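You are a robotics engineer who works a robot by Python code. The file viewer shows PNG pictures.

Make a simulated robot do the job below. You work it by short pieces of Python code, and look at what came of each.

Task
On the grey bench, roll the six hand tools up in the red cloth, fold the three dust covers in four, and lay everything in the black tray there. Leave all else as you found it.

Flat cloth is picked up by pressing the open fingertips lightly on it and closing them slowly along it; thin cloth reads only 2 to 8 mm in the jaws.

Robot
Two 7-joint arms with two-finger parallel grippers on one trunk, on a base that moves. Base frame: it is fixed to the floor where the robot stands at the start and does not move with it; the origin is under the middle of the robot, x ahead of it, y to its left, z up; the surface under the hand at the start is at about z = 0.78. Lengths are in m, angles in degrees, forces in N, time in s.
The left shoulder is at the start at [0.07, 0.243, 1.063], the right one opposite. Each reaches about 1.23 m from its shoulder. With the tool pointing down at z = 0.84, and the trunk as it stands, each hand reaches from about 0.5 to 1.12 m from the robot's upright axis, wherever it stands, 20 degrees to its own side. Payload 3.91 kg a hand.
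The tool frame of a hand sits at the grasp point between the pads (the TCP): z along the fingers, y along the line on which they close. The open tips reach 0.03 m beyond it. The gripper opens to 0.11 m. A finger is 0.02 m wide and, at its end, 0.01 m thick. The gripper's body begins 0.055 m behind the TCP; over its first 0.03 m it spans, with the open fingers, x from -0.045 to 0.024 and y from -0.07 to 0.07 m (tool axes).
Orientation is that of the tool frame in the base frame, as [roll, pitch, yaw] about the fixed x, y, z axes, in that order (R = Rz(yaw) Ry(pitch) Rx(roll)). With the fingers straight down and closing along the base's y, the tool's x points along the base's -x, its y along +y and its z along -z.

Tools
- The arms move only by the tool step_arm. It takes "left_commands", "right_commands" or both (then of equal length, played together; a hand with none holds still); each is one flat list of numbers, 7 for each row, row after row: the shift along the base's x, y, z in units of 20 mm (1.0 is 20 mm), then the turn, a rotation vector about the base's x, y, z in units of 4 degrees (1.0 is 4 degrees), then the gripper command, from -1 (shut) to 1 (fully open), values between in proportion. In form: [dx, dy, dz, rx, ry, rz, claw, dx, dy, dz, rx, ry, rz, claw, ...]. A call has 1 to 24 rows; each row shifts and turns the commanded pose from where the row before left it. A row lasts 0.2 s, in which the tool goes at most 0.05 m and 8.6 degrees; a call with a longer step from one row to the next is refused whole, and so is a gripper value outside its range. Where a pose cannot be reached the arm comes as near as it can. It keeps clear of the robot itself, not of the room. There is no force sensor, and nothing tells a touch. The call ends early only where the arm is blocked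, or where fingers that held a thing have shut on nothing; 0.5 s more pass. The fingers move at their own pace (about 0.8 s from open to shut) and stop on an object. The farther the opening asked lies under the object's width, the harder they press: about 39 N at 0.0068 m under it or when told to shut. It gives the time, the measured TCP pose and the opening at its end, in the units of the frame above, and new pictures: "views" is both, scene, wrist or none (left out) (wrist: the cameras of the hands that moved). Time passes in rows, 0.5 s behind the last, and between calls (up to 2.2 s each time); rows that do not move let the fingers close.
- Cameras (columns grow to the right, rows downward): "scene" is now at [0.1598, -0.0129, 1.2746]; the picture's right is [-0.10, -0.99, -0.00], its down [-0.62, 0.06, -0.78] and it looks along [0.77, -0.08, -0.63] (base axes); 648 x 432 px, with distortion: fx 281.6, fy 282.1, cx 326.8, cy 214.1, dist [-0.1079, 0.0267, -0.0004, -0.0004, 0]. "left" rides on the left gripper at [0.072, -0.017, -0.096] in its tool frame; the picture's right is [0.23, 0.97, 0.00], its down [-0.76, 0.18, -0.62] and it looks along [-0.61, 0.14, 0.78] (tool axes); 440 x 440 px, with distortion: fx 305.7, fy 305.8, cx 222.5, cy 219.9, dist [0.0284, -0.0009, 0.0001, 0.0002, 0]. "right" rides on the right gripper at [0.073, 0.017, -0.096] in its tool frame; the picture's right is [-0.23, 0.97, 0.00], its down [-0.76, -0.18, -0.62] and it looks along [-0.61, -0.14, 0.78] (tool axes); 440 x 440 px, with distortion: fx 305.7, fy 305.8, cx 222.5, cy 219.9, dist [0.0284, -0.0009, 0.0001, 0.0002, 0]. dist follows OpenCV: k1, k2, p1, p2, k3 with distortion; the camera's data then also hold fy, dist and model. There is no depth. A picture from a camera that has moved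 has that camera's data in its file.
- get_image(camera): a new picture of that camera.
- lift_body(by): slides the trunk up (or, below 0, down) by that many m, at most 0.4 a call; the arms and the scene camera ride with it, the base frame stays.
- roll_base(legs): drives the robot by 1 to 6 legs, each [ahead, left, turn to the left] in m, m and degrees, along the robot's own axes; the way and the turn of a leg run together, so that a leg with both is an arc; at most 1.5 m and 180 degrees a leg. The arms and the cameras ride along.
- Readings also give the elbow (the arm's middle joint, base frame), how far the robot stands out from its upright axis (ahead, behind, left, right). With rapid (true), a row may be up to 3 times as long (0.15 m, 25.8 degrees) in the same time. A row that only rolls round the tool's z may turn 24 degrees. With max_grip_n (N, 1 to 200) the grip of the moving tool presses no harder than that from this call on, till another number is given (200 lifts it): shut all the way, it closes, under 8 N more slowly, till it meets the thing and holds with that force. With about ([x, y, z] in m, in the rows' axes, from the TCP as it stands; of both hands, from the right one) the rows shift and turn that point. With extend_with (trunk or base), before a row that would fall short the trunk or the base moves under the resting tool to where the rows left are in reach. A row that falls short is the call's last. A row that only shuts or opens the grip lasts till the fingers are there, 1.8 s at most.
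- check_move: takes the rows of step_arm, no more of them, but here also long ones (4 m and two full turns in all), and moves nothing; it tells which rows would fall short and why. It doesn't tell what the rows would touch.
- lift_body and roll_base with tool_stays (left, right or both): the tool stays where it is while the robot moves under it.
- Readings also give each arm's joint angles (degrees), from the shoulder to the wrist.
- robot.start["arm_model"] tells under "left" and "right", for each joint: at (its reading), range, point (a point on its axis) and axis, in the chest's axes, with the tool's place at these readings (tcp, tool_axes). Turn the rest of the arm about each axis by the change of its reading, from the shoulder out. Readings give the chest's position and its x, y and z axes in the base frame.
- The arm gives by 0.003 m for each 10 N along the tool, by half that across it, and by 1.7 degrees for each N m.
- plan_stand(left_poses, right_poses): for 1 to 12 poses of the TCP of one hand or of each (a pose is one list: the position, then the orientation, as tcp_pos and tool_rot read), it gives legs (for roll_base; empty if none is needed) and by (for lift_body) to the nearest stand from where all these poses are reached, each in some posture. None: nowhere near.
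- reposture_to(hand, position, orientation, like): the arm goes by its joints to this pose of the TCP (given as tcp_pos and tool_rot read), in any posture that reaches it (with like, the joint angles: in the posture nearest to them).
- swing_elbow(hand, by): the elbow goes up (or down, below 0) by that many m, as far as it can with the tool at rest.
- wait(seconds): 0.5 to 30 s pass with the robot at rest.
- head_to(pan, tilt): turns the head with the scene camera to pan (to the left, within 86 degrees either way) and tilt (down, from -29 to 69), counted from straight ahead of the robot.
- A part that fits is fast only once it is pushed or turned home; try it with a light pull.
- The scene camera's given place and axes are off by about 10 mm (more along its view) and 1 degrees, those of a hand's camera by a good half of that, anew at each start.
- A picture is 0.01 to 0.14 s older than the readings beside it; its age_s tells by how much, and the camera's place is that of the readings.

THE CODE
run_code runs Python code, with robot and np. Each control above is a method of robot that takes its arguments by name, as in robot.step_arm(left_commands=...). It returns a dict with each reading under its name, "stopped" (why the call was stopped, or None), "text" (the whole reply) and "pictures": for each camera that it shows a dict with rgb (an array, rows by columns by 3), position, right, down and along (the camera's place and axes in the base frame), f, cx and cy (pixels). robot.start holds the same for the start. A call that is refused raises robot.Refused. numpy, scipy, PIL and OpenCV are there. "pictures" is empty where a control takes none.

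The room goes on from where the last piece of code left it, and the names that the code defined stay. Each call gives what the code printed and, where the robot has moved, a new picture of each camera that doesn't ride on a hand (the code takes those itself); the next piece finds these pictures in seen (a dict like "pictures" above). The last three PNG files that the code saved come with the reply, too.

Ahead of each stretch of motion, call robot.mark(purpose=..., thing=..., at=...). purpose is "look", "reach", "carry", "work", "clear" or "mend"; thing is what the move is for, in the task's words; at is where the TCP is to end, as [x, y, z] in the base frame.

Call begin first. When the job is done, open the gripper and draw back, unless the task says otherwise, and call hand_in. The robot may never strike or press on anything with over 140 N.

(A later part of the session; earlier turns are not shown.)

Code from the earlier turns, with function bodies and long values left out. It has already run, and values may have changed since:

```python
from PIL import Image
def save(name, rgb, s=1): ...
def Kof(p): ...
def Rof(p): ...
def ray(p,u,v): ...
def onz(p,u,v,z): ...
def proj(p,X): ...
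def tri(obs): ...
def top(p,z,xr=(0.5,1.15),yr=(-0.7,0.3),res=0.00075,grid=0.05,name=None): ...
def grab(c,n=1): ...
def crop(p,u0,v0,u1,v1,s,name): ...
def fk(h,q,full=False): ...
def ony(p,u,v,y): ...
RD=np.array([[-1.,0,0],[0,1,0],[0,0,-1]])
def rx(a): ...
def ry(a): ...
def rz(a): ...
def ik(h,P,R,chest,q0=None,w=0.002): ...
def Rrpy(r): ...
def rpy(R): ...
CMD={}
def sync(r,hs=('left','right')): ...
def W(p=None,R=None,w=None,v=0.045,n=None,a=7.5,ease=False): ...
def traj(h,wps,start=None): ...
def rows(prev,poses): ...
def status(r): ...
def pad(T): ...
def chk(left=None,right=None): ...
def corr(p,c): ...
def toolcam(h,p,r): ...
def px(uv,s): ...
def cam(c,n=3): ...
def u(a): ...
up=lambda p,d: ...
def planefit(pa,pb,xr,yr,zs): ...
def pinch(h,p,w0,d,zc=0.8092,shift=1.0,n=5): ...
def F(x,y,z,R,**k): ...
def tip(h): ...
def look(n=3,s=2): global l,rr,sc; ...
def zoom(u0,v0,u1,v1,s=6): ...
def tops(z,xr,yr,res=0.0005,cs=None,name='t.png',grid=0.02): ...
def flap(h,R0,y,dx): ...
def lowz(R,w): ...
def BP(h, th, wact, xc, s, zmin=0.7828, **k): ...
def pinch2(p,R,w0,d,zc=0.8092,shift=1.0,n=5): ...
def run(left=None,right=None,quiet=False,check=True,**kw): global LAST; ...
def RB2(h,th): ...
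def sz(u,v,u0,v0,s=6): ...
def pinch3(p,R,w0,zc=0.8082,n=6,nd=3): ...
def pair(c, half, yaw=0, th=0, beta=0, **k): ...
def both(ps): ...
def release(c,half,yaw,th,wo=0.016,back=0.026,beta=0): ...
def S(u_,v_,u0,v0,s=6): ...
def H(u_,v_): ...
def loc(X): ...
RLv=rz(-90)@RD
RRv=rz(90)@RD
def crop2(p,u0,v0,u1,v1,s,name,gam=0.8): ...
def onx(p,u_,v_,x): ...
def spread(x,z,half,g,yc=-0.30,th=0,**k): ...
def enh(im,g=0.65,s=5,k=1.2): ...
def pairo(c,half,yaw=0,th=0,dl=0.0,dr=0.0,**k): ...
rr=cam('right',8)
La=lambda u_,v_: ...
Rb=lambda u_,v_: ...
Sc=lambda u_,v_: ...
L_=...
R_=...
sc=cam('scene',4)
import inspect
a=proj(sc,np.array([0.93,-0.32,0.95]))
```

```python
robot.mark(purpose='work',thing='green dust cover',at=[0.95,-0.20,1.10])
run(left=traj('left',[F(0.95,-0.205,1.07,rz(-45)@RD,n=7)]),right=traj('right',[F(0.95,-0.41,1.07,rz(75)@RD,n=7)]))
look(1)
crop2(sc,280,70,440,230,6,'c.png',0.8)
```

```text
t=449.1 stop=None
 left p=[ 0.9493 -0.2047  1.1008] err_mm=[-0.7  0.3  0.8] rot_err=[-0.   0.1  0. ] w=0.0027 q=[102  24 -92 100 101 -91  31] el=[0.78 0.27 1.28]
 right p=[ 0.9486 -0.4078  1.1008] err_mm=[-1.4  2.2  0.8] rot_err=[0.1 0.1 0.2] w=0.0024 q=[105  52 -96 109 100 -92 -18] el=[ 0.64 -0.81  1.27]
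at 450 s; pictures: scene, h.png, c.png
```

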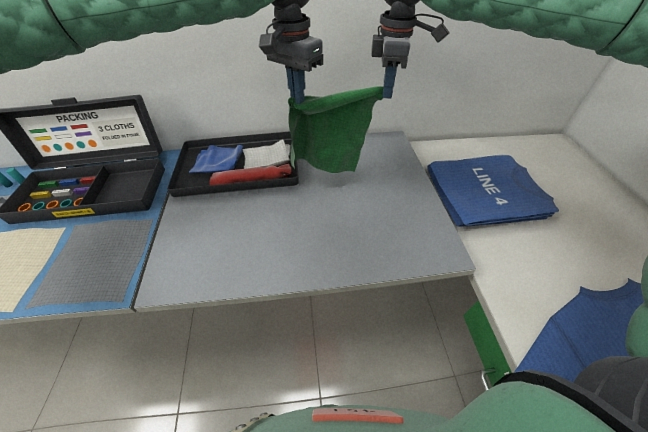

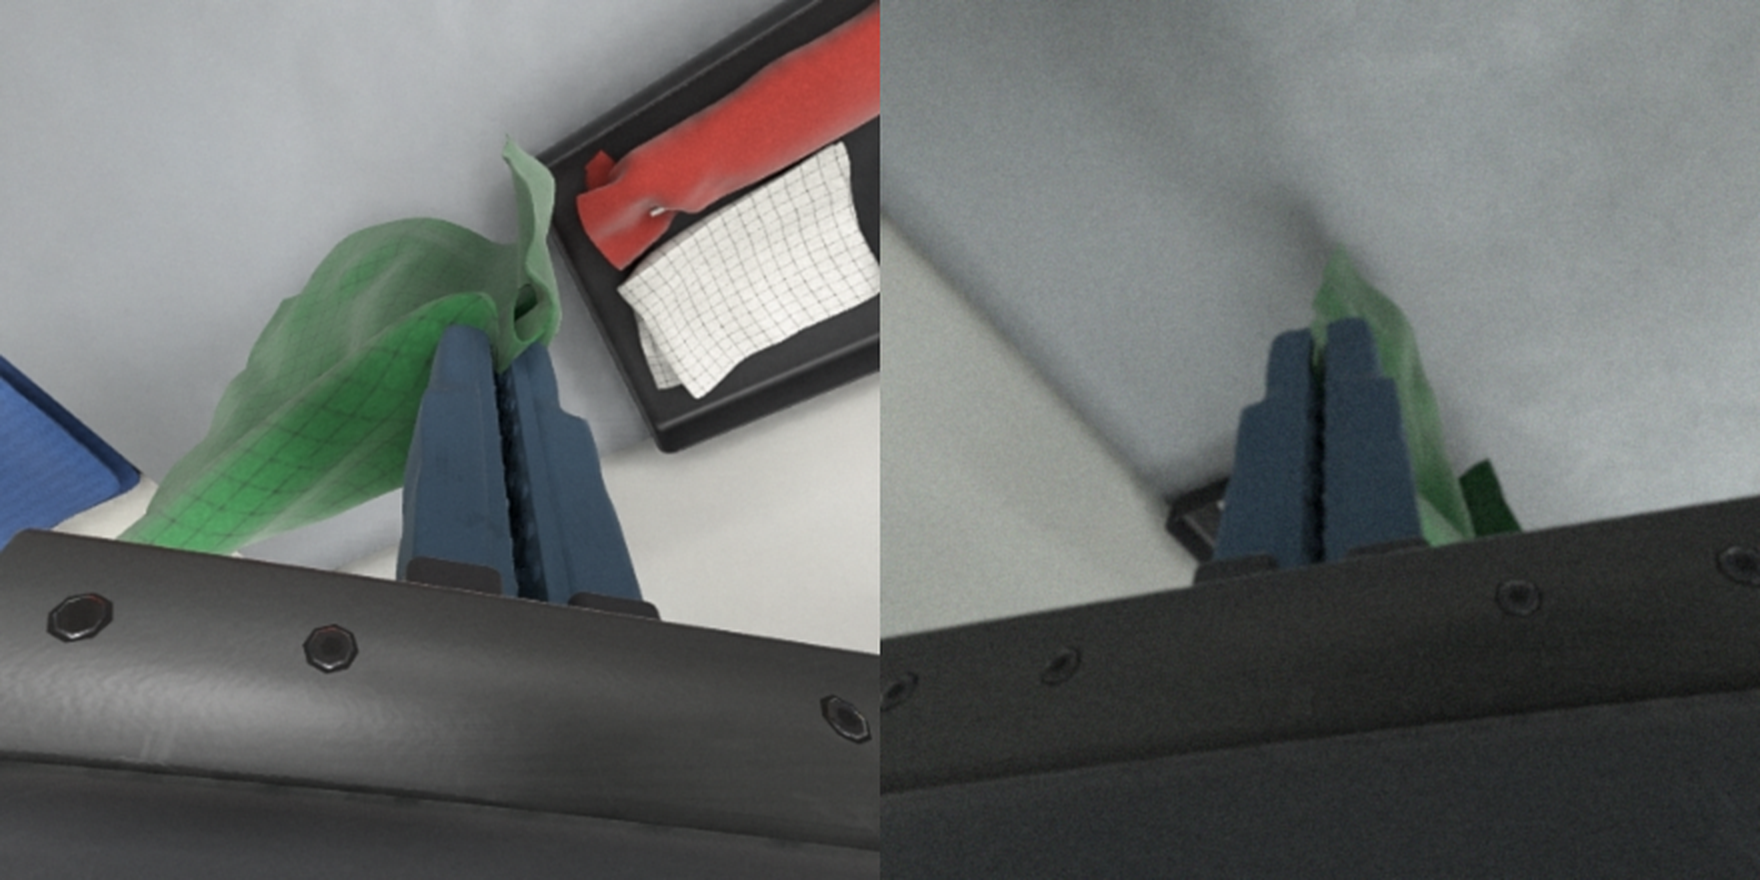

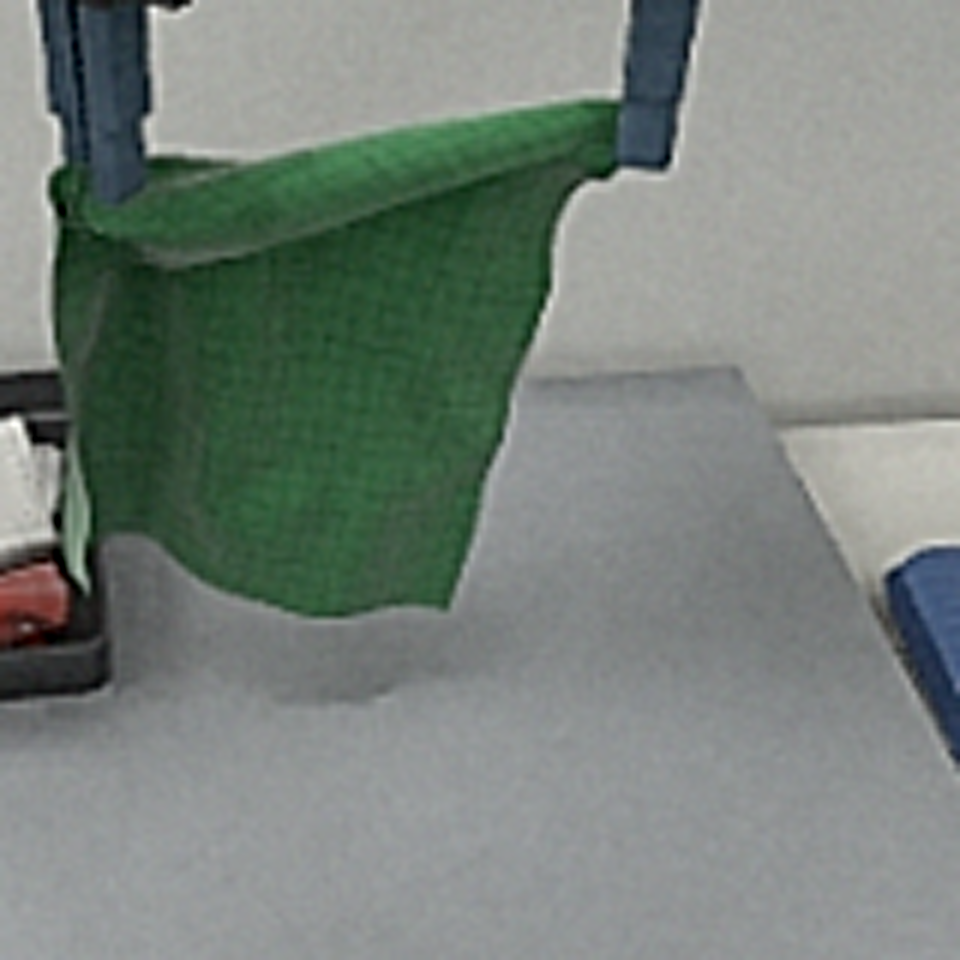

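```python
l=cam('left',3); sc=cam('scene',5)
crop2(l,50,50,310,300,4,'a.png',0.9)
crop2(sc,280,80,400,140,10,'c.png',0.7)
for (u_,v_) in [(280+450/6,70+607/6),(280+85/6,70+590/6),(280+330/6,70+617/6),(280+120/6,70+535/6),(280+170/6,70+265/6),(280+600/6,70+175/6),(280+580/6,70+100/6)]:
    print(np.round(onx(sc,u_,v_,0.95),3))
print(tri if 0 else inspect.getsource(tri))
```

```text
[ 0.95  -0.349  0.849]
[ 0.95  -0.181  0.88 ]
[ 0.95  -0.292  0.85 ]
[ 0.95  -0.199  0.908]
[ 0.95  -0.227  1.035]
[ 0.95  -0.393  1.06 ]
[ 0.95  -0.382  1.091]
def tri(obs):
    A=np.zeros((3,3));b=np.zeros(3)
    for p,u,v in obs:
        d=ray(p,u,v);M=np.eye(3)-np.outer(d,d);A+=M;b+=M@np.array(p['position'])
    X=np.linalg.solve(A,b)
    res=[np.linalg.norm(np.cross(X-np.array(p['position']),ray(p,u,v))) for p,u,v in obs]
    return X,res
at 450 s; pictures: a.png, c.png
```

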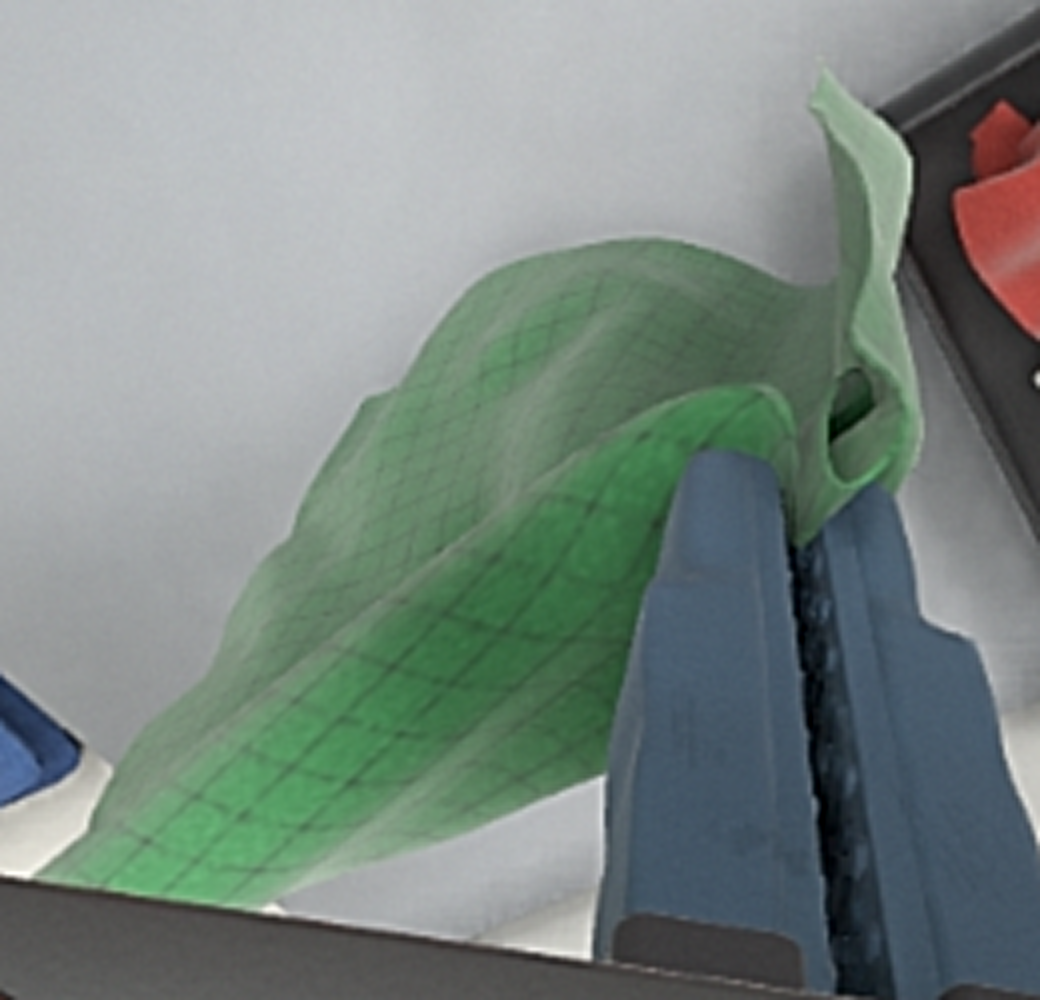

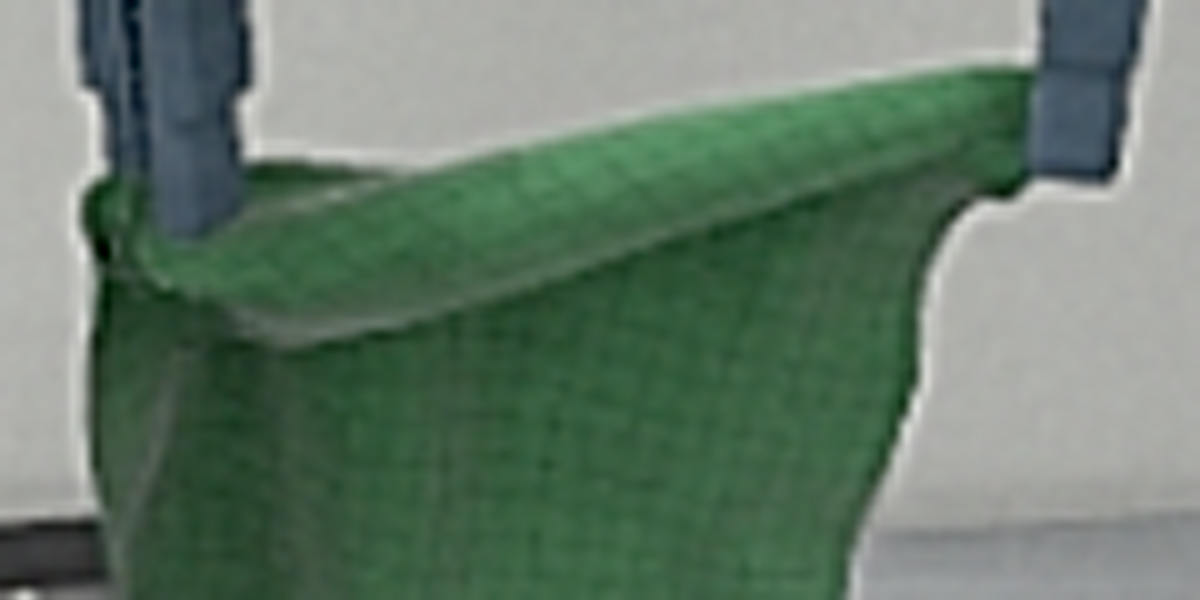

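```python
robot.mark(purpose='carry',thing='green dust cover',at=[0.70,-0.30,0.85])
path=[(0.962,1.045,0.0),(0.945,1.015,0.1),(0.895,0.98,0.3),(0.83,0.925,0.5),(0.765,0.865,0.75),(0.715,0.83,0.9),(0.685,0.818,1.0)]
L=[];Rr=[]
for x,z,s in path:
    k=dict(n=3)
    L.append(F(x+0.018*s,-0.205+0.012*s,z-0.012*(1-s),ry(15*s)@rz(-45)@RD,**k))
    Rr.append(F(x,-0.417+0.004*s,z-0.008*s,ry(-25*s)@rz(75)@RD,**k))
run(left=traj('left',L),right=traj('right',Rr))
look(1)
u0,v0=proj(sc,np.array([0.8,-0.30,0.79]))[0]
crop2(sc,int(u0)-90,int(v0)-70,int(u0)+90,int(v0)+70,6,'c.png',0.8)
```

```text
Traceback (most recent call last):
  File "code159", line 8, in <module>
    run(left=traj('left',L),right=traj('right',Rr))
    ~~~^^^^^^^^^^^^^^^^^^^^^^^^^^^^^^^^^^^^^^^^^^^^
  File "code55", line 11, in run
    if 'every row is in reach' not in c['text']: raise RuntimeError('NOT RUN: '+c['text'])
                                                 ^^^^^^^^^^^^^^^^^^^^^^^^^^^^^^^^^^^^^^^^^
RuntimeError: NOT RUN: right hand would fall short: row 17, 18, 19, 20, 21 (row 17: joint 4 at its end (1 is at the shoulder); short by 0.007 m and 1.0 degrees; the last pose is in reach with the trunk moved by 0.1 m; with extend_with the robot looks for a place from which the rows are in reach)
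at 450 s; pictures: scene
```

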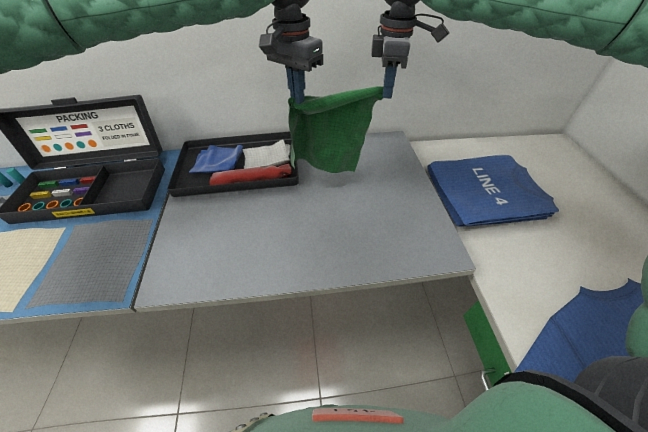

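```python
def mk(thr,dx,gr=15):
    path=[(0.962,1.045,0.0),(0.95,1.015,0.1),(0.90,0.98,0.3),(0.835,0.925,0.5),(0.77,0.865,0.75),(0.72,0.83,0.9),(0.685,0.818,1.0)]
    L=[];Rr=[]
    for x,z,s in path:
        k=dict(n=3); x=x+dx*s
        L.append(F(x+0.018*s,-0.205+0.012*s,z-0.012*(1-s),ry(15*s)@rz(-45)@RD,**k))
        Rr.append(F(x,-0.417+0.004*s,z-0.008*s,ry(thr*s)@rz(90-gr)@RD,**k))
    return L,Rr
for thr,dx in [(0,0),(-8,0),(-8,0.015),(-15,0.015),(-15,0.03),(-20,0.03)]:
    L,Rr=mk(thr,dx)
    Rr.append(F(0.695+dx,-0.413,0.787,ry(thr)@rz(75)@RD,n=3)); L.append(F(0.713+dx,-0.193,0.787,ry(15)@rz(-45)@RD,n=3))
    c=robot.check_move(left_commands=rows(CMD['left'],traj('left',L)),right_commands=rows(CMD['right'],traj('right',Rr)))
    print(thr,dx,c['text'][:200])
```

```text
0 0 every row is in reach
-8 0 every row is in reach
-8 0.015 every row is in reach
-15 0.015 right hand would fall short: row 21 (row 21: joint 4 at its end (1 is at the shoulder); short by 0.01 m and 0.0 degrees; another posture of the arm reaches the last pose; with extend_with the robot lo
-15 0.03 every row is in reach
-20 0.03 right hand would fall short: row 21 (row 21: joint 4 at its end (1 is at the shoulder); short by 0.01 m and 1.0 degrees; another posture of the arm reaches the last pose; with extend_with the robot lo
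at 450 s; pictures: scene
```

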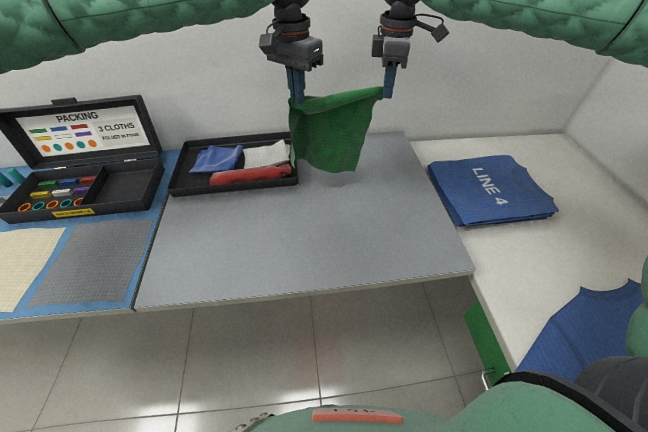

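```python
robot.mark(purpose='carry',thing='green dust cover',at=[0.70,-0.30,0.85])
L,Rr=mk(-8,0.005)
run(left=traj('left',L),right=traj('right',Rr))
look(1)
u0,v0=proj(sc,np.array([0.8,-0.30,0.79]))[0]
crop2(sc,int(u0)-90,int(v0)-70,int(u0)+90,int(v0)+70,6,'c.png',0.8)
```

```text
STOPPED clock: 454.9
left_tcp_pos: [0.7148, -0.1911, 0.8479]
left_tool_rot: [-169.4, -10.6, 134.1]
left_width: 0.0024
left_joint angles: [84.5, 27.9, -101.6, 123.0, 92.7, -79.6, 48.9]
left_elbow: [0.774, 0.304, 1.123]
right_tcp_pos: [0.6841, -0.4111, 0.8416]
right_tool_rot: [-172.0, 2.0, -104.8]
right_width: 0.0
right_joint angles: [86.4, 66.0, -109.6, 144.3, 61.4, -77.1, 7.7]
right_elbow: [0.537, -0.883, 1.149]
left joints allow a turn about the tool's z of: [220.0, -120.0]
right joints allow a turn about the tool's z of: [170.0, -190.0]
trunk travel left (down, up): [-0.623, 0.317]
robot x, y, heading: [0.2147, -0.1609, -0.1]
stands out: [0.65, 0.27, 0.54, 0.81]
chest position: [0.223, -0.1643, 1.1769]
chest axes: [[1.0, 0.0034, -0.0079], [-0.0034, 1.0, 0.0022], [0.0079, -0.0022, 1.0]]
head pan, tilt: [-8.1, 47.9]
stopped in row 21 (right hand): the held thing left the tool; the commanded pose is now the measured one
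Traceback (most recent call last):
  File "code161", line 3, in <module>
    run(left=traj('left',L),right=traj('right',Rr))
    ~~~^^^^^^^^^^^^^^^^^^^^^^^^^^^^^^^^^^^^^^^^^^^^
  File "code55", line 19, in run
    print('STOPPED',r['text']); sync(r,list(T)); raise RuntimeError('stopped: '+str(r['stopped']))
                                                 ^^^^^^^^^^^^^^^^^^^^^^^^^^^^^^^^^^^^^^^^^^^^^^^^^
RuntimeError: stopped: stopped in row 21 (right hand): the held thing left the tool; the commanded pose is now the measured one
at 455 s; pictures: scene
```

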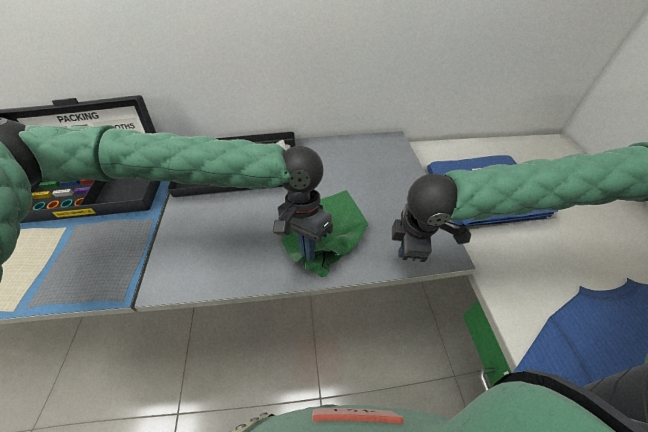

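```python
look(3)
crop2(sc,260,170,400,300,7,'c.png',0.7)
```

```text
at 455 s; pictures: h.png, c.png
```

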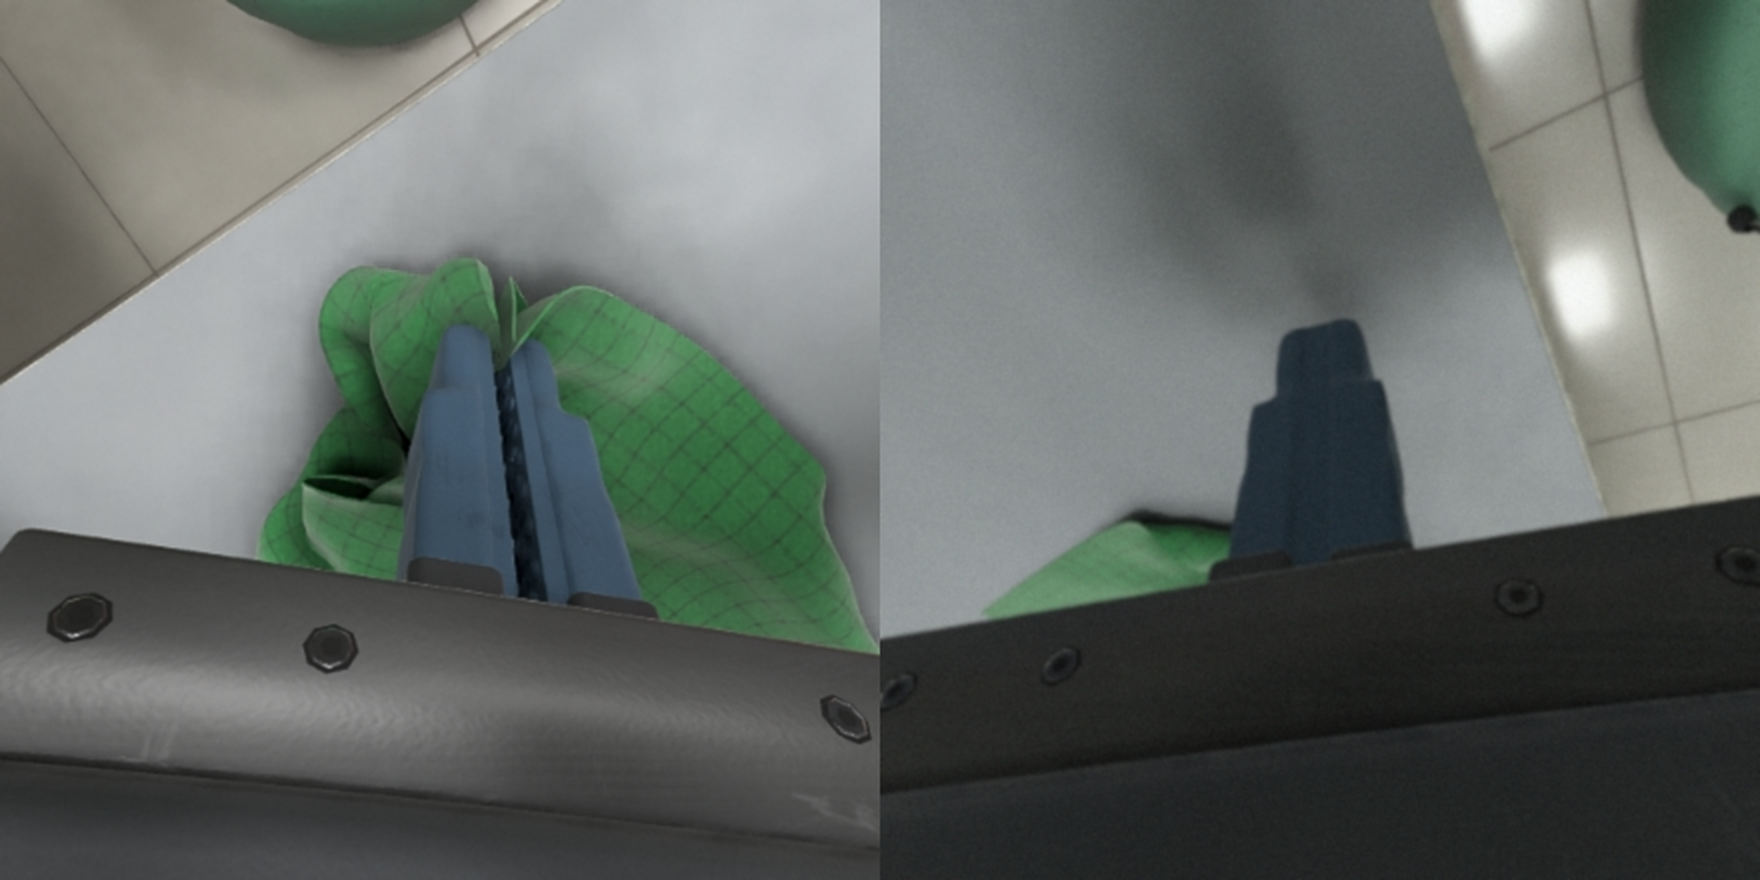

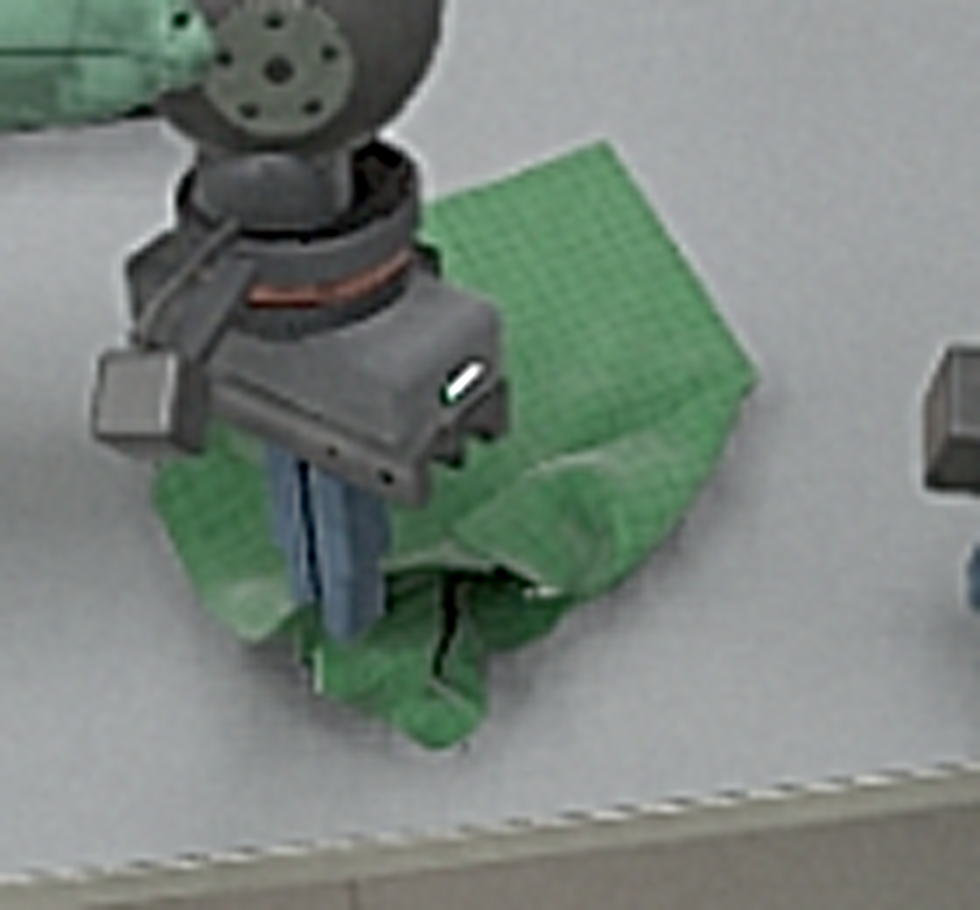

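```python
l=cam('left',4); sc=cam('scene',8)
crop2(l,115,115,275,300,6,'a.png',0.75)
crop2(sc,300,205,375,285,12,'c.png',0.65)
X,res=tri([(l,303/2,485/2),(sc,260+535/7,170+593/7)]); print(X,res)
for uv in [(607,142),(757,378),(440,748),(155,490),(590,600),(250,640)]:
    print(uv,np.round(onz(sc,260+uv[0]/7,170+uv[1]/7,0.782),3))
```

```text
[ 0.7148898  -0.25901256  0.80463723] [np.float64(0.002167696261425079), np.float64(0.002167696261425037)]
(607, 142) [ 0.945 -0.328  0.782]
(757, 378) [ 0.81  -0.361  0.782]
(440, 748) [ 0.672 -0.22   0.782]
(155, 490) [ 0.791 -0.13   0.782]
(590, 600) [ 0.721 -0.279  0.782]
(250, 640) [ 0.722 -0.16   0.782]
at 455 s; pictures: a.png, c.png
```

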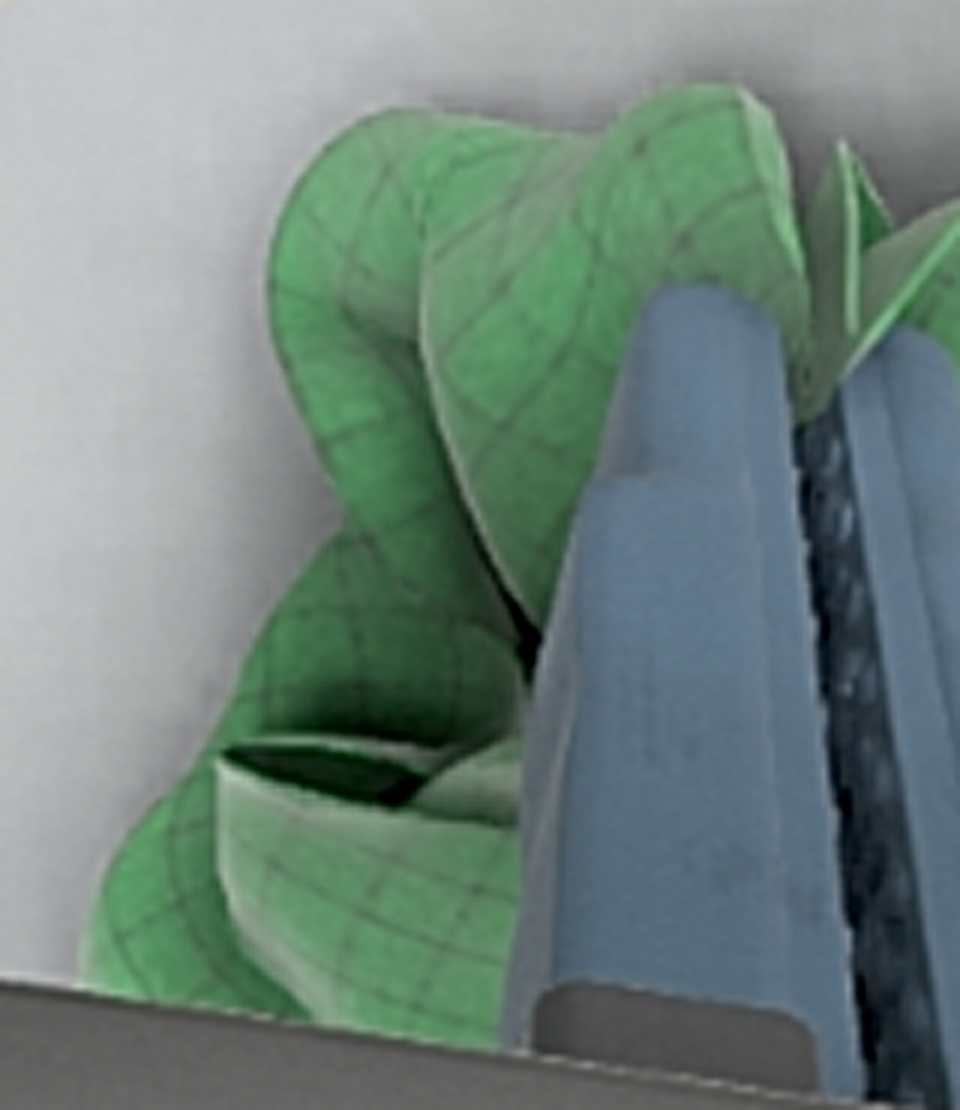

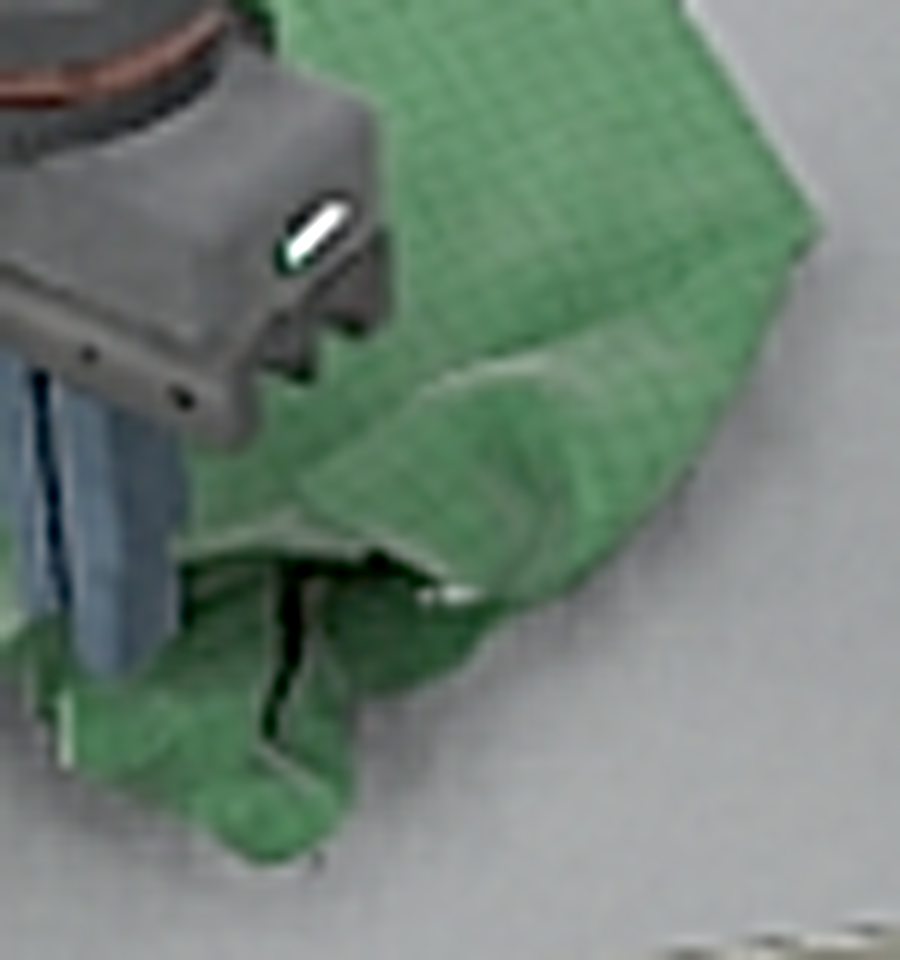

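```python
robot.mark(purpose='mend',thing='green dust cover',at=[0.765,-0.335,0.90])
run(right=traj('right',[W([0.72,-0.385,0.885],RRv,0.04,n=3),W([0.765,-0.34,0.905],RRv,0.075,n=3)]))
look(3)
crop2(rr,70,60,370,300,4,'a.png',0.75)
```

```text
t=456.8 stop=None
 left p=[ 0.715  -0.1914  0.8477] err_mm=[ 0.2 -0.3 -0.2] rot_err=[ 0.1  0.1 -0.1] w=0.0024 q=[  84   28 -102  123   93  -80   49] el=[0.78 0.3  1.12]
 right p=[ 0.7657 -0.3403  0.9054] err_mm=[ 0.7 -0.3  0.4] rot_err=[0.1 0.  0. ] w=0.0751 q=[  92   54 -104  133   82  -80  -10] el=[ 0.64 -0.82  1.19]
at 457 s; pictures: scene, h.png, a.png
```

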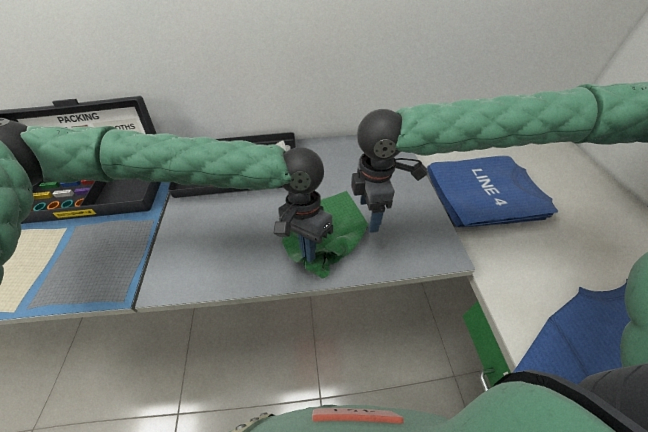

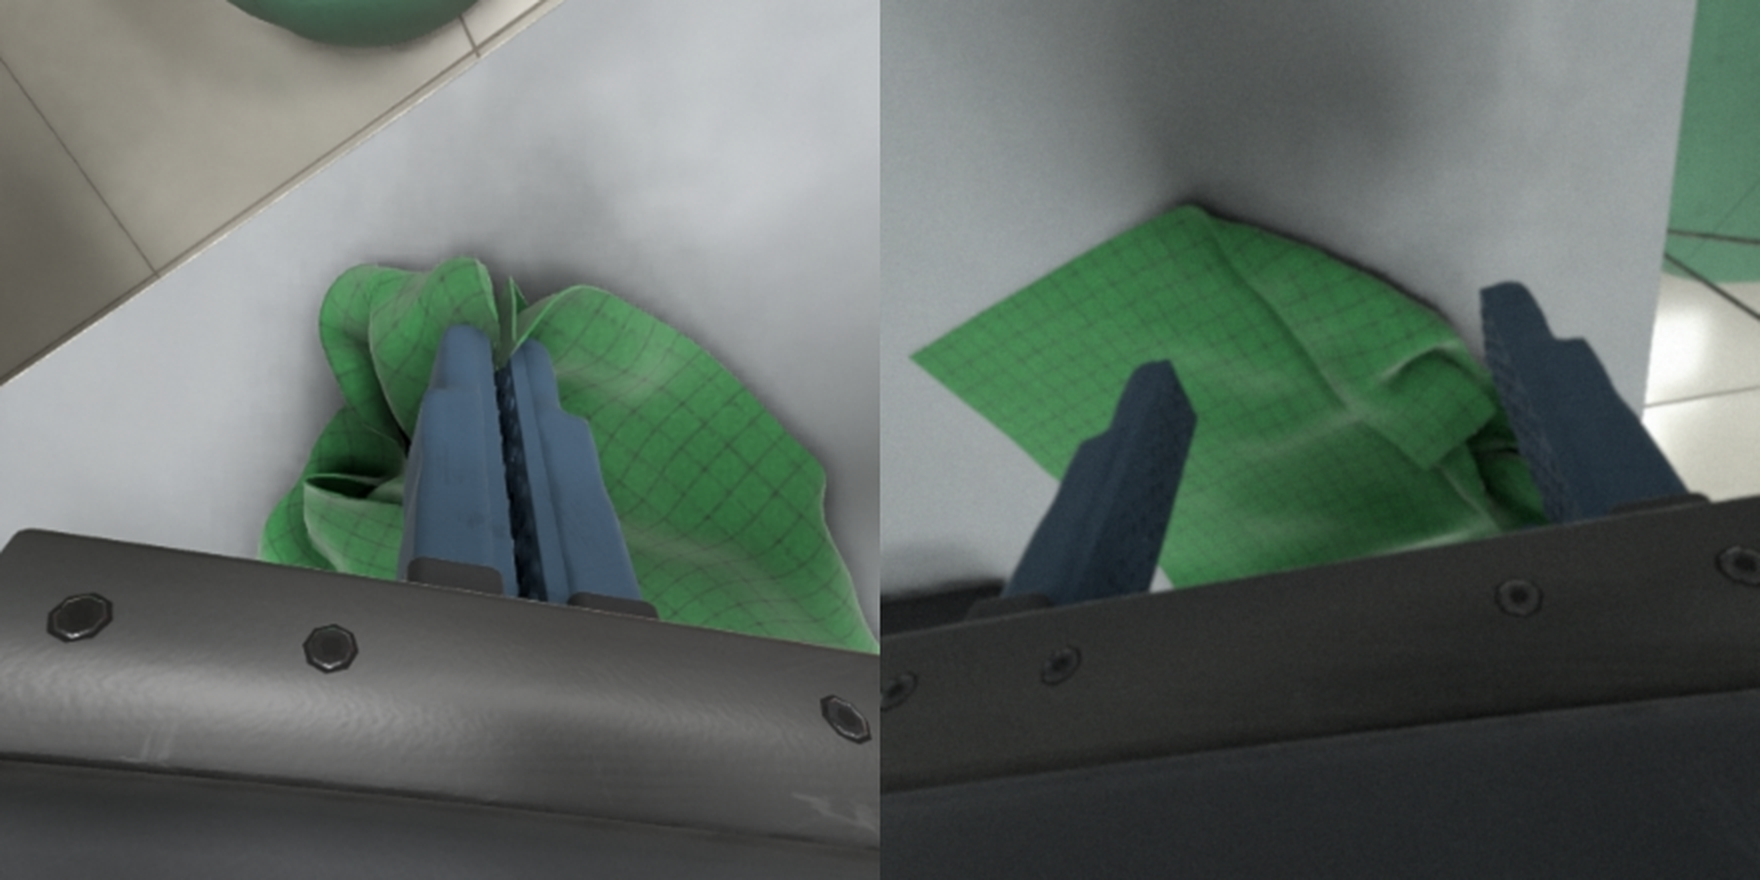

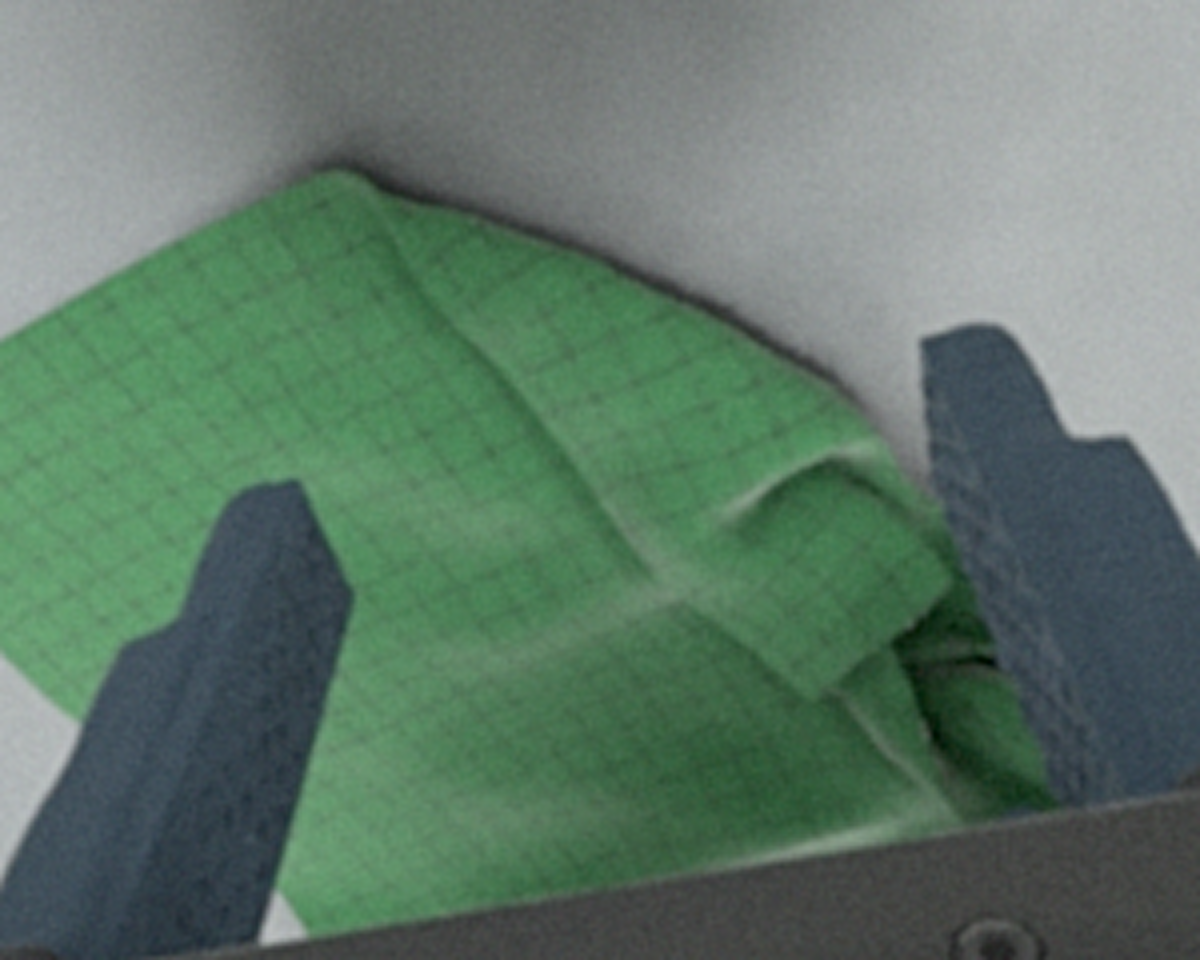

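```python
def R4(u_,v_): return (rr,70+u_/4,60+v_/4)
def S12(u_,v_): return (sc,300+u_/12,205+v_/12)
print('corner',tri([R4(815,697),S12(297,490)]))
print('kink',tri([R4(952,585),S12(460,595),(l,115+220/6,115+760/6)]))
print('fold pt',tri([R4(335,170),S12(818,220)]))
print('far',tri([(rr,(910-880)/2,355/2),(sc,260+607/7,170+142/7)]), onz(rr,15,177.5,0.781))
print('edge mid',tri([R4(660,580),S12(480,368)]))
for uv in [(500,370),(600,500),(660,580),(740,645),(760,500),(830,455),(880,440),(840,385),(600,260),(700,720),(900,650),(850,700)]:
    print(uv,np.round(onz(*R4(*uv),0.79),3),np.round(onz(*R4(*uv),0.805),3))
crop2(sc,300,205,375,285,12,'c.png',0.65)
```

```text
corner (array([ 0.74532255, -0.23385402,  0.80383357]), [np.float64(0.0005172944967586691), np.float64(0.0005172944967586576)])
kink (array([ 0.71478698, -0.26072868,  0.80646324]), [np.float64(0.0010243300269490382), np.float64(0.0018489589327820128), np.float64(0.0011624066906533064)])
fold pt (array([ 0.81130621, -0.36061858,  0.78652927]), [np.float64(0.00012054881561945388), np.float64(0.00012054881561960748)])
far (array([ 0.94818136, -0.3285042 ,  0.78254462]), [np.float64(0.0003092943938608613), np.float64(0.0003092943938608231)]) [ 0.94998599 -0.32776422  0.781     ]
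edge mid (array([ 0.77061088, -0.2750872 ,  0.80514885]), [np.float64(0.001823409042553274), np.float64(0.0018234090425532654)])
(500, 370) [ 0.793 -0.319  0.79 ] [ 0.79  -0.326  0.805]
(600, 500) [ 0.782 -0.286  0.79 ] [ 0.779 -0.295  0.805]
(660, 580) [ 0.774 -0.263  0.79 ] [ 0.772 -0.273  0.805]
(740, 645) [ 0.76  -0.241  0.79 ] [ 0.759 -0.253  0.805]
(760, 500) [ 0.749 -0.278  0.79 ] [ 0.749 -0.288  0.805]
(830, 455) [ 0.734 -0.285  0.79 ] [ 0.735 -0.294  0.805]
(880, 440) [ 0.724 -0.286  0.79 ] [ 0.725 -0.295  0.805]
(840, 385) [ 0.73 -0.3   0.79] [ 0.731 -0.308  0.805]
(600, 260) [ 0.769 -0.335  0.79 ] [ 0.768 -0.341  0.805]
(700, 720) [ 0.773 -0.22   0.79 ] [ 0.772 -0.234  0.805]
(900, 650) [ 0.725 -0.231  0.79 ] [ 0.726 -0.244  0.805]
(850, 700) [ 0.738 -0.218  0.79 ] [ 0.738 -0.232  0.805]
at 457 s; pictures: c.png
```

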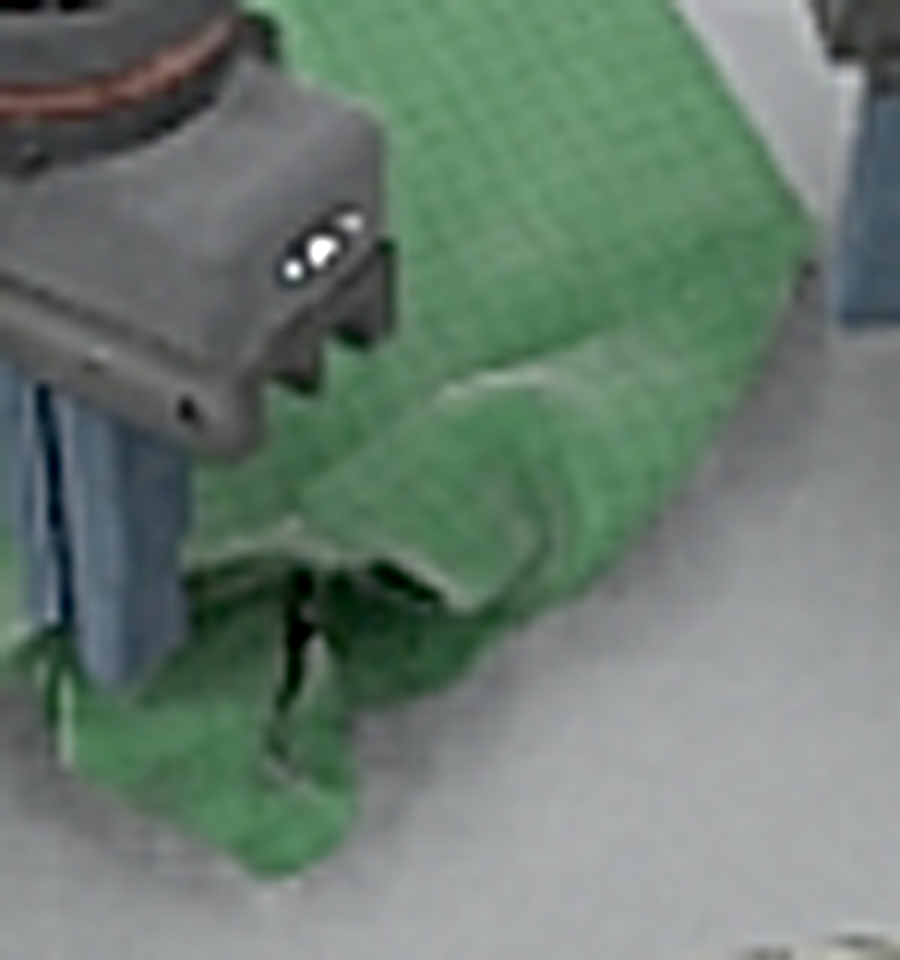

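```python
robot.mark(purpose='mend',thing='green dust cover',at=[0.885,-0.10,0.885])
pl,Rl,wl=CMD['left']
Lw=[W(pl+np.array([0,0,-0.008]),None,0.03,n=2),W(n=1),W(pl+np.array([0.02,0.01,0.045]),rz(-55)@ry(8)@RD if 0 else ry(8)@rz(-58)@RD,0.05,n=3),W([0.875,-0.11,0.895],rz(-121.6)@RD,0.075,n=8)]
Rw=[W(n=4),W([0.928,-0.315,0.885],rz(148.4)@RD,0.075,n=10)]
run(left=traj('left',Lw),right=traj('right',Rw))
look(3)
crop2(sc,260,170,400,300,7,'c.png',0.7)
```

```text
t=460.2 stop=None
 left p=[ 0.8755 -0.1089  0.8946] err_mm=[ 0.5  1.1 -0.4] rot_err=[-0.2  0.  -0.1] w=0.0745 q=[  91   36 -101  116   86  -80  -42] el=[0.74 0.37 1.18]
 right p=[ 0.9287 -0.3151  0.8849] err_mm=[ 0.7 -0.1 -0.1] rot_err=[0.1 0.2 0.1] w=0.0751 q=[  92   44 -104  112   87  -78  -81] el=[ 0.7  -0.75  1.19]
at 460 s; pictures: scene, h.png, c.png
```

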